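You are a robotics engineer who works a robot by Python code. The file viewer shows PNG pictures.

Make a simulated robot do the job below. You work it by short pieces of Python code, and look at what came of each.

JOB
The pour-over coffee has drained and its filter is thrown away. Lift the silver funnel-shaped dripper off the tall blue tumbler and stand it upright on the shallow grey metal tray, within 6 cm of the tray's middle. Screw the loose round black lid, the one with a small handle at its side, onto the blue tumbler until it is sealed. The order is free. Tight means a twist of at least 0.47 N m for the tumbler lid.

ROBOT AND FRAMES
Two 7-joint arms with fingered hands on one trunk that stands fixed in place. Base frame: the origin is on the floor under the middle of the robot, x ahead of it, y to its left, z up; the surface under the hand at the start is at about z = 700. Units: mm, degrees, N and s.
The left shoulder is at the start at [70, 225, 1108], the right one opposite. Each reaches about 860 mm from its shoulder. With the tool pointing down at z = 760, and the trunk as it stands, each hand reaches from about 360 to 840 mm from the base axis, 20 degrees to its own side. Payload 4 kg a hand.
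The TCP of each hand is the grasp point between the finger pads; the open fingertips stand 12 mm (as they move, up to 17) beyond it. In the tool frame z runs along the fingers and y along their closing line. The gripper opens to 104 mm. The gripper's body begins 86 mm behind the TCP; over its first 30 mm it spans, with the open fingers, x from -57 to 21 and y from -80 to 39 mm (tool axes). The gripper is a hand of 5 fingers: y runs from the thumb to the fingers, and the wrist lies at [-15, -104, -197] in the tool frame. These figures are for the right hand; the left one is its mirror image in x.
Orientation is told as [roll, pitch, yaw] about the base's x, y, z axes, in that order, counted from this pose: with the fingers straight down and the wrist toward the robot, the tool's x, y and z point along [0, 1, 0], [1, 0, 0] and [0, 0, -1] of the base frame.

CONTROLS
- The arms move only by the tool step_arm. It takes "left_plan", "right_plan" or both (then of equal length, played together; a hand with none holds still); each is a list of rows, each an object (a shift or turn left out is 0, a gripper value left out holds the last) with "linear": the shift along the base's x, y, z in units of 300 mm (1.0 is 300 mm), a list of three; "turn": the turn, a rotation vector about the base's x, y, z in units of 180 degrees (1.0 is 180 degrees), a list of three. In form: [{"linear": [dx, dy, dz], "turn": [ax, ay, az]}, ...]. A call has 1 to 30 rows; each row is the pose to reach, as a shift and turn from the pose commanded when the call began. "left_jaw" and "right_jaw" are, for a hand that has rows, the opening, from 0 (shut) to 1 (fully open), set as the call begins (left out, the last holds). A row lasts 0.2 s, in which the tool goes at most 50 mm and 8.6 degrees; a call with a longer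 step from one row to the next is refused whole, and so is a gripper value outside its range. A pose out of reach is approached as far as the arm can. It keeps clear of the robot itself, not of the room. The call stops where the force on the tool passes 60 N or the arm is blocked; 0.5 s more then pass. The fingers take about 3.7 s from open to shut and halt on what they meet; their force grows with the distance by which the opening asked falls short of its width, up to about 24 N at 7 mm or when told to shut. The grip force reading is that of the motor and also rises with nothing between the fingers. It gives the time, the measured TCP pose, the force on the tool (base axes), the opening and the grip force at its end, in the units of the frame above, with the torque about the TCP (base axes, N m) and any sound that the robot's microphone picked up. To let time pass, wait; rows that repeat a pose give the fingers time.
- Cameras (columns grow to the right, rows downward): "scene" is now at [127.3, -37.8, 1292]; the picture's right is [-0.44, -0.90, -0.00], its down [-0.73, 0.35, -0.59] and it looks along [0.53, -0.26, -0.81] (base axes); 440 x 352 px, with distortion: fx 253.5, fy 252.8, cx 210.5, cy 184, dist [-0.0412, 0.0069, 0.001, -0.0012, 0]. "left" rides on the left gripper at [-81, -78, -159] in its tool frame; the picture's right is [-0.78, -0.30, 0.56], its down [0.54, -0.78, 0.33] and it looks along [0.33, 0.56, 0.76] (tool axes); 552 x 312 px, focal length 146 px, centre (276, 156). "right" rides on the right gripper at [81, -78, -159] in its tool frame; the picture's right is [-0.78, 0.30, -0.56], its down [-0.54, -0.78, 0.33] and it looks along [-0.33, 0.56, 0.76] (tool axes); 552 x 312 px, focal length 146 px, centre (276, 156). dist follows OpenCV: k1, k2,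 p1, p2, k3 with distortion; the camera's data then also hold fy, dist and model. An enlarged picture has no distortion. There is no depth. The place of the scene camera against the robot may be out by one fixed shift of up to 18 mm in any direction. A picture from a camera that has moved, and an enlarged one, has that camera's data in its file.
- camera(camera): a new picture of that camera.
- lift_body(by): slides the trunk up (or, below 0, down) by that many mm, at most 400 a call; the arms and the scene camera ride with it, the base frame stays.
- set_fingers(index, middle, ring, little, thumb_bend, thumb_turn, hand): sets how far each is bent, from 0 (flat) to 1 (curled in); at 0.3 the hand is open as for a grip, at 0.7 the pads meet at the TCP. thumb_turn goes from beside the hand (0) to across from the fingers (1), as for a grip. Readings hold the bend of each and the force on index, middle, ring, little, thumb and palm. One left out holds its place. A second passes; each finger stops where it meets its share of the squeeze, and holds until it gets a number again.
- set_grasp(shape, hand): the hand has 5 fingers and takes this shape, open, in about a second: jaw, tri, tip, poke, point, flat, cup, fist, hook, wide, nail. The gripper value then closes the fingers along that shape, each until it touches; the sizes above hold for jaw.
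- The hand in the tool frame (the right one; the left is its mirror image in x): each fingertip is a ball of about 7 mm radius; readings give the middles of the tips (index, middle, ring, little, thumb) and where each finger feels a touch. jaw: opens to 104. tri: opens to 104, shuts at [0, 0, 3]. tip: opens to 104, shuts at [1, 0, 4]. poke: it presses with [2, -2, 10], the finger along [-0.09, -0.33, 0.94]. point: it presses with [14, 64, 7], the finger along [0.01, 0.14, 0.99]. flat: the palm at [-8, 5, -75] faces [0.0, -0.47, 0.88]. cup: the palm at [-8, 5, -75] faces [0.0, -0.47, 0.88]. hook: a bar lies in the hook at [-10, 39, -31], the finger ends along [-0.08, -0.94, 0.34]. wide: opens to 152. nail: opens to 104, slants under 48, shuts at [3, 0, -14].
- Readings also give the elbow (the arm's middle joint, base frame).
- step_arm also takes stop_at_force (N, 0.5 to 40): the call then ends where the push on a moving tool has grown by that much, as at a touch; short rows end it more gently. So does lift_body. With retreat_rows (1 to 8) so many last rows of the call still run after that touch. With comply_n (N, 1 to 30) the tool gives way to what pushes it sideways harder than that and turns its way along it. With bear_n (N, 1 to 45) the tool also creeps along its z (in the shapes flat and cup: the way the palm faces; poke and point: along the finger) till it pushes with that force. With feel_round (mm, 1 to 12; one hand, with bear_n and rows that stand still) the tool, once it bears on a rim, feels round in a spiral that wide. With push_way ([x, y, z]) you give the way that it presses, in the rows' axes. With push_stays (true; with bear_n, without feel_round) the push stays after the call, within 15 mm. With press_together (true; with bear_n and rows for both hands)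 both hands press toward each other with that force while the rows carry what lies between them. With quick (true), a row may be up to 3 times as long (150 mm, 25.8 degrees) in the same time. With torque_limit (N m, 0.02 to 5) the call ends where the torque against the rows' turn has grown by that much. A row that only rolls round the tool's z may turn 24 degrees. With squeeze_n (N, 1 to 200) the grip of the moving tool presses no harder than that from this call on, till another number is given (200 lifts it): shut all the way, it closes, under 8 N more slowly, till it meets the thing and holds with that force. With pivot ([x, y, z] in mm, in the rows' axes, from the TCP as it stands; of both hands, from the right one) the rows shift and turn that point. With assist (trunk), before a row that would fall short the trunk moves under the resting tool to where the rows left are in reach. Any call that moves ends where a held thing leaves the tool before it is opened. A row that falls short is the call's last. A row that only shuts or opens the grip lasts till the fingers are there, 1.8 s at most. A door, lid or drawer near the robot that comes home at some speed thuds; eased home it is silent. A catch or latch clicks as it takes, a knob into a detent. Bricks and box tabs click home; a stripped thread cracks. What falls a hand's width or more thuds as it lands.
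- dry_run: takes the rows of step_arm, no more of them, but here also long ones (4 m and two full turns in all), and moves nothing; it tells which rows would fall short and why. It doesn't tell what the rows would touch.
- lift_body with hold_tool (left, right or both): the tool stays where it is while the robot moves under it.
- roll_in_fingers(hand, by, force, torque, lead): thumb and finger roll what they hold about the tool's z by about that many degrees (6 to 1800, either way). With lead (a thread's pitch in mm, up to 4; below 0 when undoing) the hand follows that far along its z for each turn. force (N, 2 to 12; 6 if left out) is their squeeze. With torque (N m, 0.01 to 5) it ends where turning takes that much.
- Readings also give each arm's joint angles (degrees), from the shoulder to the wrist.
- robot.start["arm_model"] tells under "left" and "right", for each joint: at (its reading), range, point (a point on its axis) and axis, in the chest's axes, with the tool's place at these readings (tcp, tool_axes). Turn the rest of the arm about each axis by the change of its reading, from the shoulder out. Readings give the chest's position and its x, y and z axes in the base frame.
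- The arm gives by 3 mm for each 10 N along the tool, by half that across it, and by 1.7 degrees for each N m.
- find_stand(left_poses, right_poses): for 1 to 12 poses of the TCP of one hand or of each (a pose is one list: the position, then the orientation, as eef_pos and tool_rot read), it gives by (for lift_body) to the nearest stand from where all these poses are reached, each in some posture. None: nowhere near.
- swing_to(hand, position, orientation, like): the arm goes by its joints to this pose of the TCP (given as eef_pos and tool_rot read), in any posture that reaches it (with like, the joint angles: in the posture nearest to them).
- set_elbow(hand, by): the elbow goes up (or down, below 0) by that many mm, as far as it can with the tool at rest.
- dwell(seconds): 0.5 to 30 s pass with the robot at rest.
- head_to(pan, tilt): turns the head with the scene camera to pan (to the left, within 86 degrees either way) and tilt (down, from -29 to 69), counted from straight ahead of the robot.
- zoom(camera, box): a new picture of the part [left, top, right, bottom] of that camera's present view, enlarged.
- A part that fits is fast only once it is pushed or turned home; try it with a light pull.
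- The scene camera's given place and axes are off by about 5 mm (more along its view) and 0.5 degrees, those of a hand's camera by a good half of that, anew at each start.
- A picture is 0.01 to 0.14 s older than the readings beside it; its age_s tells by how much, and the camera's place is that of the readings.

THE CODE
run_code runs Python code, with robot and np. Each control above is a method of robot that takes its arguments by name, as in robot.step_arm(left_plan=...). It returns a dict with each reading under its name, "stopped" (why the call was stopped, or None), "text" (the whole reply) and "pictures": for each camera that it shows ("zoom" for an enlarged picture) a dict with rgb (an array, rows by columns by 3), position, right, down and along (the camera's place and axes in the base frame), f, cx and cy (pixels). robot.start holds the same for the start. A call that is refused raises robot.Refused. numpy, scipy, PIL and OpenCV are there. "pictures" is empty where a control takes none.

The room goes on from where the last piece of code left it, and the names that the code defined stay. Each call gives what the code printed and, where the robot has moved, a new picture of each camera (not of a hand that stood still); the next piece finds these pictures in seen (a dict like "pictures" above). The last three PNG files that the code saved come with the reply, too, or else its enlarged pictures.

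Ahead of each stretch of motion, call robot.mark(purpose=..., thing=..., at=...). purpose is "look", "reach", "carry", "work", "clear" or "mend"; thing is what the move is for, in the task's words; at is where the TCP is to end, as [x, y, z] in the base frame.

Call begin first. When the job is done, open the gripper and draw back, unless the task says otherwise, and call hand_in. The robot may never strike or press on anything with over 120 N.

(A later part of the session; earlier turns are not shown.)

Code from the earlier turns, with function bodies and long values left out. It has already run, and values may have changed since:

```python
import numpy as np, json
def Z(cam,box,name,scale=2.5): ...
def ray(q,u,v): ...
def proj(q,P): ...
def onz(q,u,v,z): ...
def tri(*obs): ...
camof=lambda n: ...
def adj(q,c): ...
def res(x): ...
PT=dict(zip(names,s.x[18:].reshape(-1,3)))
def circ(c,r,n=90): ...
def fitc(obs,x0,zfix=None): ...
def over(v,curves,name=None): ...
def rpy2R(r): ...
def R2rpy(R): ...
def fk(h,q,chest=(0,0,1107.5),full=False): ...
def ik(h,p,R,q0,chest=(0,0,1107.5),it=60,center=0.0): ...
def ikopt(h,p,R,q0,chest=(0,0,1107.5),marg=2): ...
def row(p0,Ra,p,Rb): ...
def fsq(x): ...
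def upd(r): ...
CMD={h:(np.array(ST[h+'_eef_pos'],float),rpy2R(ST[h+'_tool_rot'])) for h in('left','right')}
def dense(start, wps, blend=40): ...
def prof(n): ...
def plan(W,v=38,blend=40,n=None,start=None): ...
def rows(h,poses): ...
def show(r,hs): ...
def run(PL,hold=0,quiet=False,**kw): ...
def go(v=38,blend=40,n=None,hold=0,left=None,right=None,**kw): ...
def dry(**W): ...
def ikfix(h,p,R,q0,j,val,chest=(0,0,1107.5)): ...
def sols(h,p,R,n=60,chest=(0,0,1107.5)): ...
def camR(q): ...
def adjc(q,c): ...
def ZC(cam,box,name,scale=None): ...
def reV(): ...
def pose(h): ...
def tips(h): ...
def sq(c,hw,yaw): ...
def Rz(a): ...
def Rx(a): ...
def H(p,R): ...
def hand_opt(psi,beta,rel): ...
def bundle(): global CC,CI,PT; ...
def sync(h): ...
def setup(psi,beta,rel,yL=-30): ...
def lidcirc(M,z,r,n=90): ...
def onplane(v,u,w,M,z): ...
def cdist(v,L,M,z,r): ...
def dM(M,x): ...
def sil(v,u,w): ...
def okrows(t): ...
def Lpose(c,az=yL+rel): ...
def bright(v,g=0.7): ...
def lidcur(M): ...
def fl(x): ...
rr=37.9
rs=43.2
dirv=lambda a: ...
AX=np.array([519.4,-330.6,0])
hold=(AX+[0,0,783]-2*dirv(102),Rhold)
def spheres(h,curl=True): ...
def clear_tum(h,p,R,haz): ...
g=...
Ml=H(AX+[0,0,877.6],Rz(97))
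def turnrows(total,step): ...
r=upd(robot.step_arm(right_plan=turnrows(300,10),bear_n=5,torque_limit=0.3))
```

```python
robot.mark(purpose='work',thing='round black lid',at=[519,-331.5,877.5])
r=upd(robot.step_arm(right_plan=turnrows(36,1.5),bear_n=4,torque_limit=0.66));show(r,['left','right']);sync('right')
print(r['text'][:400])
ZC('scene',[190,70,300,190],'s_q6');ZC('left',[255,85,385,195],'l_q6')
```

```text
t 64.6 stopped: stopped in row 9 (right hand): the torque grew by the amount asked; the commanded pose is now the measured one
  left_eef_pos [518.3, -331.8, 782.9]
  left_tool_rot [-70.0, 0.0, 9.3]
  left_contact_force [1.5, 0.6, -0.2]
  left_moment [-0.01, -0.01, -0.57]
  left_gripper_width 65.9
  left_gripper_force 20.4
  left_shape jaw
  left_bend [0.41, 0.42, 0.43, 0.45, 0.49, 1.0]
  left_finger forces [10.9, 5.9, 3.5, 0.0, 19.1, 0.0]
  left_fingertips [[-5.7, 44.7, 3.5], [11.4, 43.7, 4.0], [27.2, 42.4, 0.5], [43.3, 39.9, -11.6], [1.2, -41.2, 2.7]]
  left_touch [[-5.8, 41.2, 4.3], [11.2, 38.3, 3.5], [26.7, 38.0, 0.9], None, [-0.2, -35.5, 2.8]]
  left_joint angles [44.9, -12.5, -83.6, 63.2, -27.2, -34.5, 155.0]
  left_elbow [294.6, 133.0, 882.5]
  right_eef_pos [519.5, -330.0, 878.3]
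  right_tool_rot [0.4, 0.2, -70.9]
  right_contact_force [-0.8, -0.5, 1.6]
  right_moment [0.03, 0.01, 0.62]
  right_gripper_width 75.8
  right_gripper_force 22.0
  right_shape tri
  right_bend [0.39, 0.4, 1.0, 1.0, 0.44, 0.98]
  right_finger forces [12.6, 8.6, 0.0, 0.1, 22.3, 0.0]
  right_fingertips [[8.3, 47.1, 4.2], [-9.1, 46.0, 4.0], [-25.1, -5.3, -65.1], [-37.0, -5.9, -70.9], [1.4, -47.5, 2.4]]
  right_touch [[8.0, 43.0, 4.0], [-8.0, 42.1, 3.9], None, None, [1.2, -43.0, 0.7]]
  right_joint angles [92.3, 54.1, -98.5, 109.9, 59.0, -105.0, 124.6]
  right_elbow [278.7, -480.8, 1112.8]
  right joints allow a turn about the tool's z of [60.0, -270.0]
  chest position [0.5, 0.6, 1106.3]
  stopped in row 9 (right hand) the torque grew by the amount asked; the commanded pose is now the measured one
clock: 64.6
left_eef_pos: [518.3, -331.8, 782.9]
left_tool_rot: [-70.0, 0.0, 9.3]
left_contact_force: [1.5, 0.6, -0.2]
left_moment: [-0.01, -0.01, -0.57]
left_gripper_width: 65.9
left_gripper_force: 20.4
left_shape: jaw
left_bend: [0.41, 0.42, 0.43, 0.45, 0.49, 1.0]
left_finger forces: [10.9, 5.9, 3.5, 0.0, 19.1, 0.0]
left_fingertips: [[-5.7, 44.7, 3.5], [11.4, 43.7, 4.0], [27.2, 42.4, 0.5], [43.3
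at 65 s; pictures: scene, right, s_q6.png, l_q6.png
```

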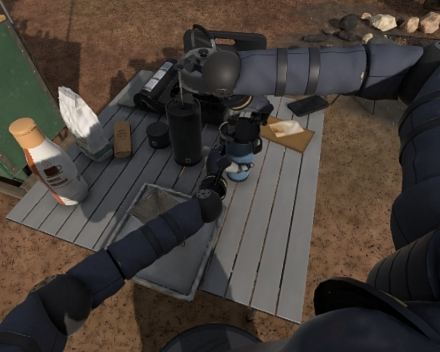

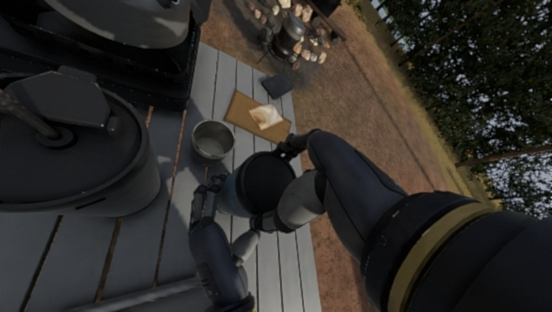

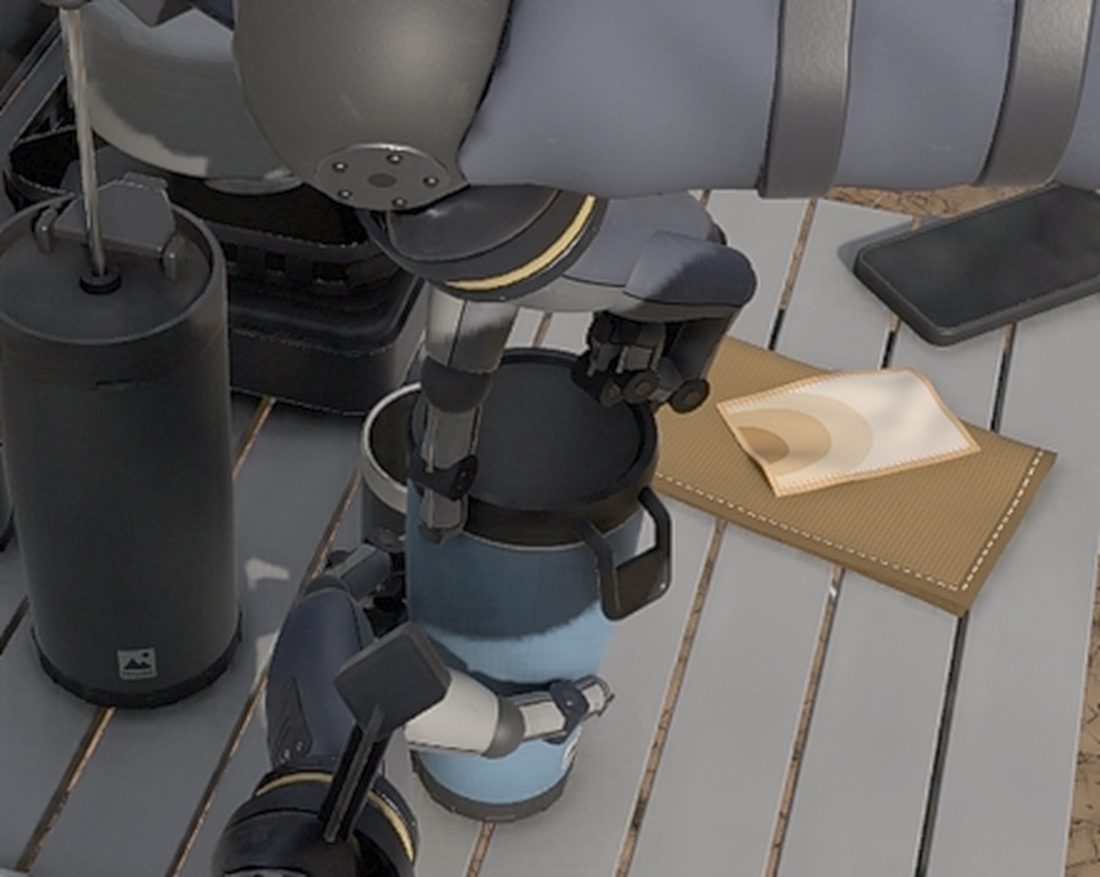

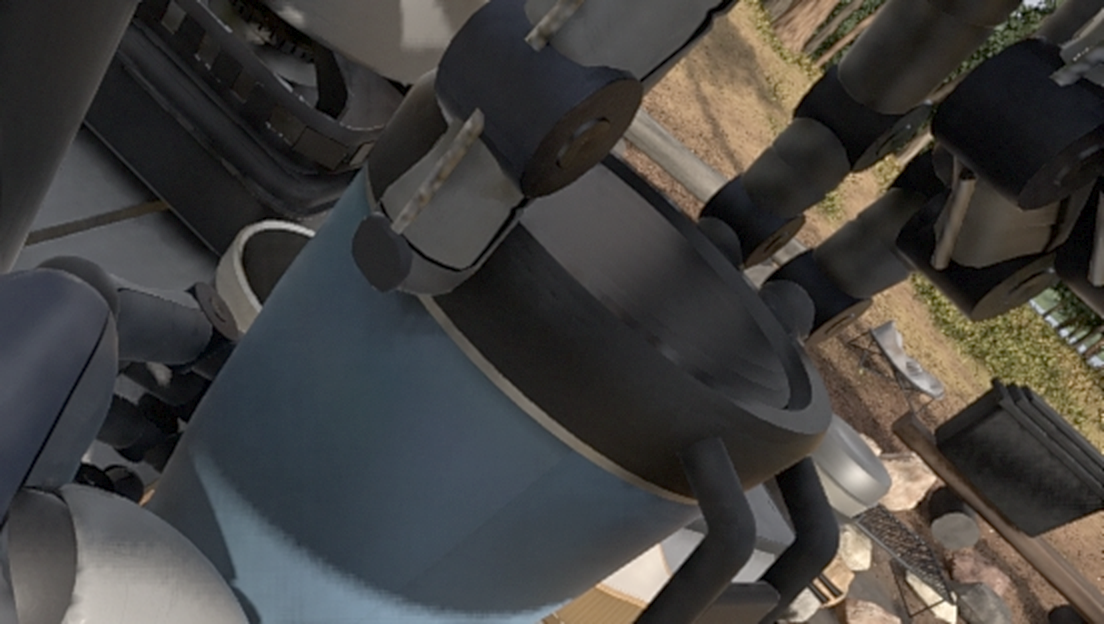

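```python
robot.mark(purpose='clear',thing='tall blue tumbler and its lid',at=[505,-420,975])
r=upd(robot.step_arm(right_plan=[{}],left_plan=[{}],right_jaw=1.0,left_jaw=1.0));show(r,['left','right'])
sync('left');sync('right')
if max(r['right_finger forces']+r['left_finger forces'])<0.5 and r['right_gripper_width']>94 and r['left_gripper_width']>92:
    pl,Rl=CMD['left'];pr,Rr=CMD['right']
    PL=plan({'left':[(pl-72*Rl[:,2],Rl),([490,-215,885],Rl)],'right':[(pr+[0,0,50],Rr),([505,-420,975],Rr)]},v=26,blend=28)
    cl=[(clear_tum('left',*a,-168),clear_tum('right',*b,-168)) for a,b in zip(PL['left'],PL['right'])];print(cl)
    t=robot.dry_run(right_plan=rows('right',PL['right']),left_plan=rows('left',PL['left']))['text'];print(okrows(t))
    if t.startswith('every') and np.min(cl)>3:
        r=run(PL,hold=1,quiet=True);print(r['stopped'],r['left_eef_pos'],r['right_eef_pos'])
        ZC('scene',[205,100,290,190],'s_e1');ZC('scene',[90,150,240,305],'s_e2');ZC('right',[150,130,350,312],'r_e1')
```

```text
t 67.0 stopped: None
  left_eef_pos [518.6, -332.3, 782.7]
  left_tool_rot [-70.0, 0.2, 10.1]
  left_contact_force [0.0, 0.8, -0.9]
  left_mean force [0.3, 0.21, 0.03]
  left_moment [0.04, -0.01, 0.02]
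  left_gripper_width 96.8
  left_gripper_force 0.1
  left_shape jaw
  left_bend [0.3, 0.3, 0.3, 0.3, 0.35, 0.97]
  left_finger forces [0.0, 0.0, 0.1, 0.0, 0.0, 0.1]
  left_fingertips [[-6.0, 58.0, 3.1], [10.5, 58.9, 4.0], [28.0, 59.4, 0.5], [43.6, 57.3, -19.4], [0.4, -59.8, 0.7]]
  left_joint angles [44.5, -13.0, -83.4, 63.1, -27.8, -35.6, 155.3]
  left_elbow [292.0, 129.5, 883.4]
  right_eef_pos [520.1, -330.9, 877.5]
  right_tool_rot [0.4, 0.1, -71.9]
  right_contact_force [0.1, -0.4, 0.2]
  right_mean force [-0.13, -0.13, 0.26]
  right_moment [-0.02, 0.01, 0.0]
  right_gripper_width 95.3
  right_gripper_force 0.1
  right_shape tri
  right_bend [0.31, 0.3, 0.95, 0.96, 0.35, 0.97]
  right_finger forces [0.0, 0.0, 0.1, 0.0, 0.0, 0.0]
  right_fingertips [[8.5, 58.9, 3.0], [-8.4, 58.2, 4.1], [-26.0, -6.7, -56.7], [-36.0, -10.1, -61.7], [-0.2, -58.6, 0.2]]
  right_joint angles [92.2, 53.7, -98.4, 109.5, 59.2, -105.5, 125.5]
  right_elbow [280.5, -478.3, 1112.1]
  left joints allow a turn about the tool's z of [20.0, -10.0]
  right joints allow a turn about the tool's z of [60.0, -270.0]
  chest position [0.7, 0.5, 1106.4]
[((4, 46), (7, 36)), ((12, 47), (11, 48)), ((19, 50), (26, 62)), ((32, 57), (39, 63)), ((42, 61), (50, 62)), ((53, 71), (60, 68)), ((62, 85), (70, 76)), ((69, 94), (77, 83)), ((73, 98), (80, 86))]
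every row is in reach
None [489.1, -215.1, 885.2] [504.6, -420.3, 974.5]
at 70 s; pictures: scene, right, left, s_e1.png, s_e2.png, r_e1.png
```

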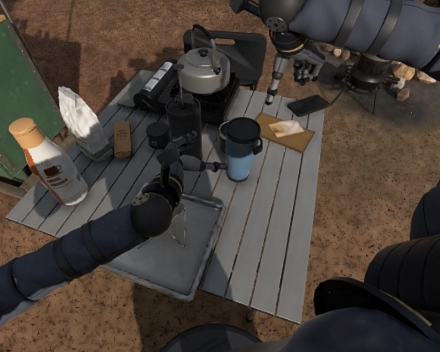

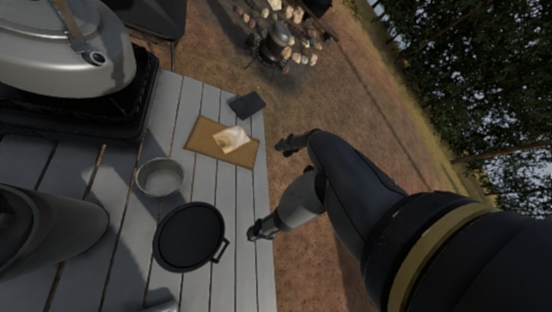

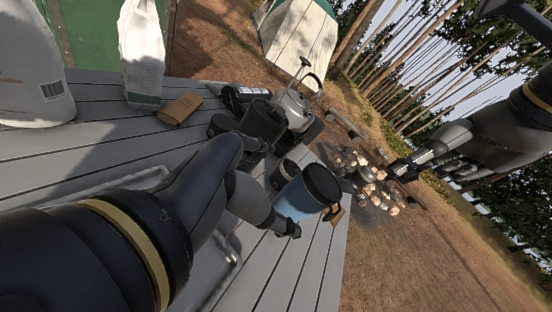

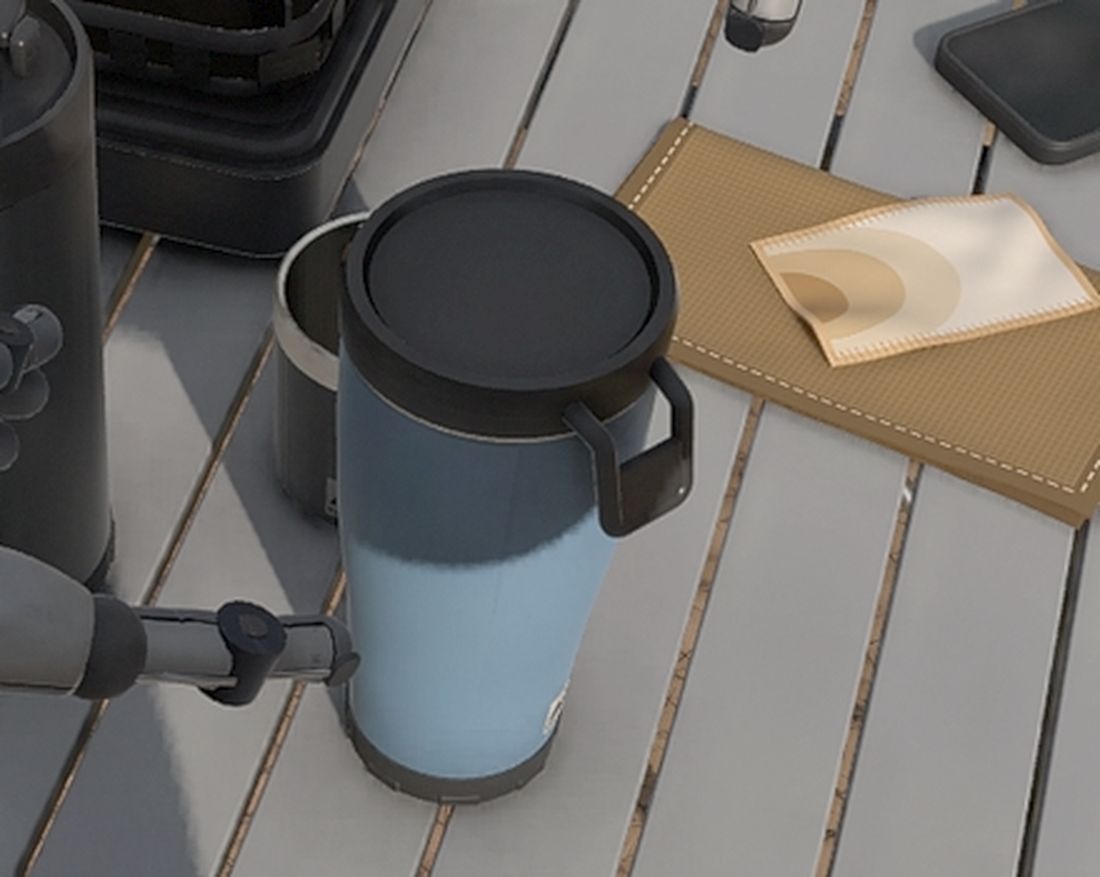

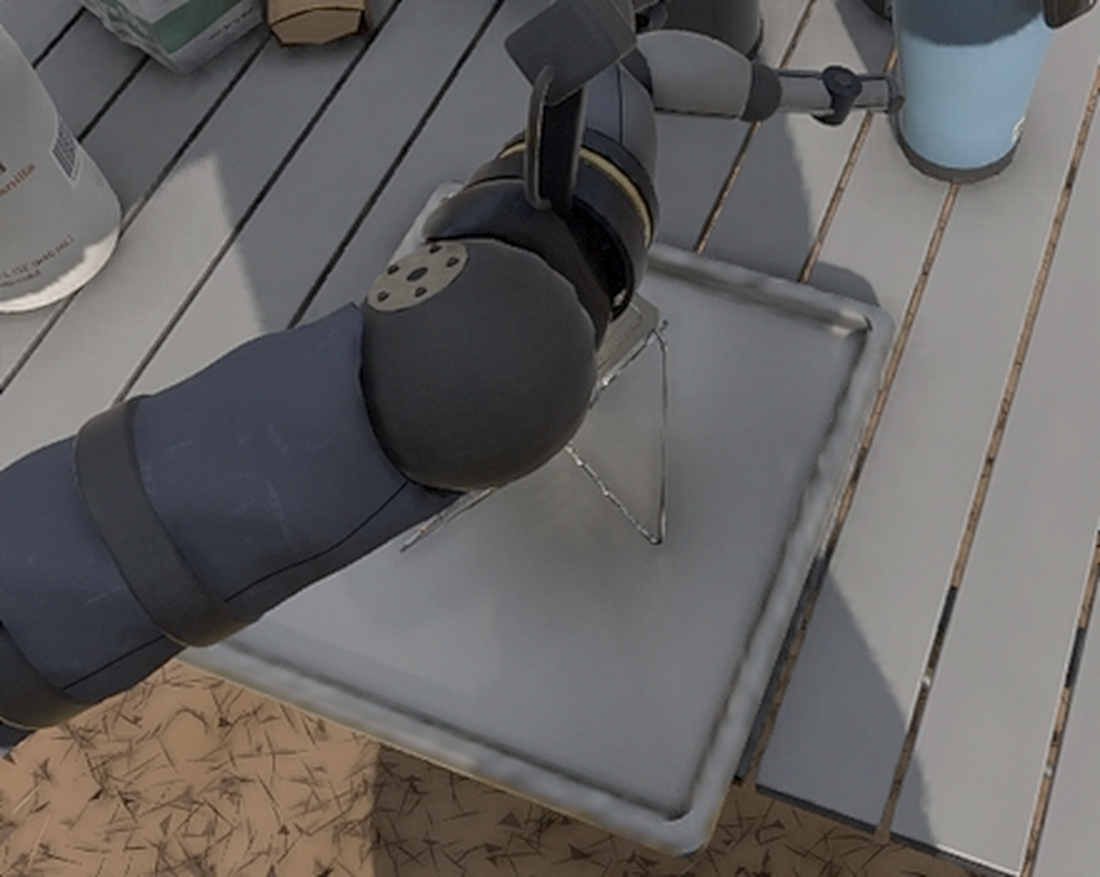

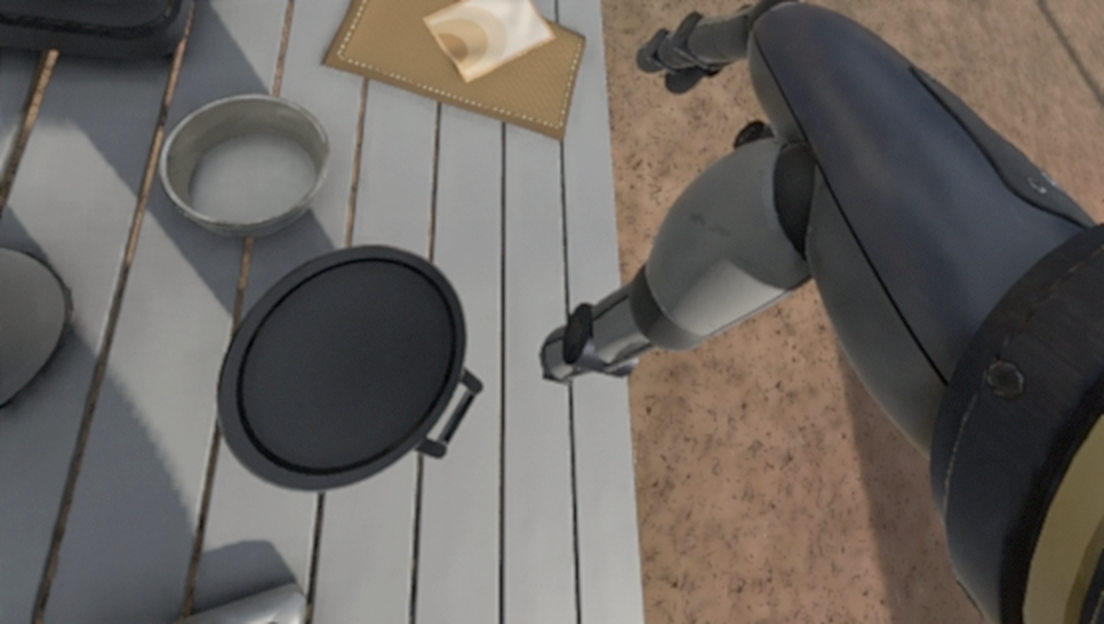

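```python
tc=np.mean([PT[k] for k in('tFL','tFR','tNL','tNR')],0)
cs=np.array([onz('s_d5',u,v,795) for u,v in((507,213),(667,322),(510,475),(353,353))])
print(cs,np.linalg.norm(cs-np.roll(cs,1,0),axis=1));print('tray middle',tc,'dripper',cs.mean(0),'off',np.linalg.norm(cs.mean(0)[:2]-tc[:2]))
print('feet then/now',onz('s_d5',403,550,706),onz('s_e2',403,550,706),onz('s_d5',658,545,706),onz('s_e2',658,543,706))
print('tumbler base',fitc({'s_e1':[(347,725),(378,775),(440,801),(510,793),(552,755)]},[519,-330,700,33],zfix=700))
```

```text
[[ 510.89  -84.15  795.  ]
 [ 427.61 -125.9   795.  ]
 [ 390.79  -43.73  795.  ]
 [ 471.56   -3.51  795.  ]] [89.72 93.16 90.05 90.24]
tray middle [426.89 -61.95 717.81] dripper [450.21 -64.32 795.  ] off 23.44030939135113
feet then/now [423.49  10.94 706.  ] [422.6   10.85 706.  ] [375.38 -91.58 706.  ] [375.5  -91.72 706.  ]
tumbler base (array([ 521.95, -330.75,  700.  ,   33.74]), np.float64(0.15885127433707424))
at 70 s; pictures: none, as the robot has not moved
```

Request:
hand_in()

```text
Handed in.
```

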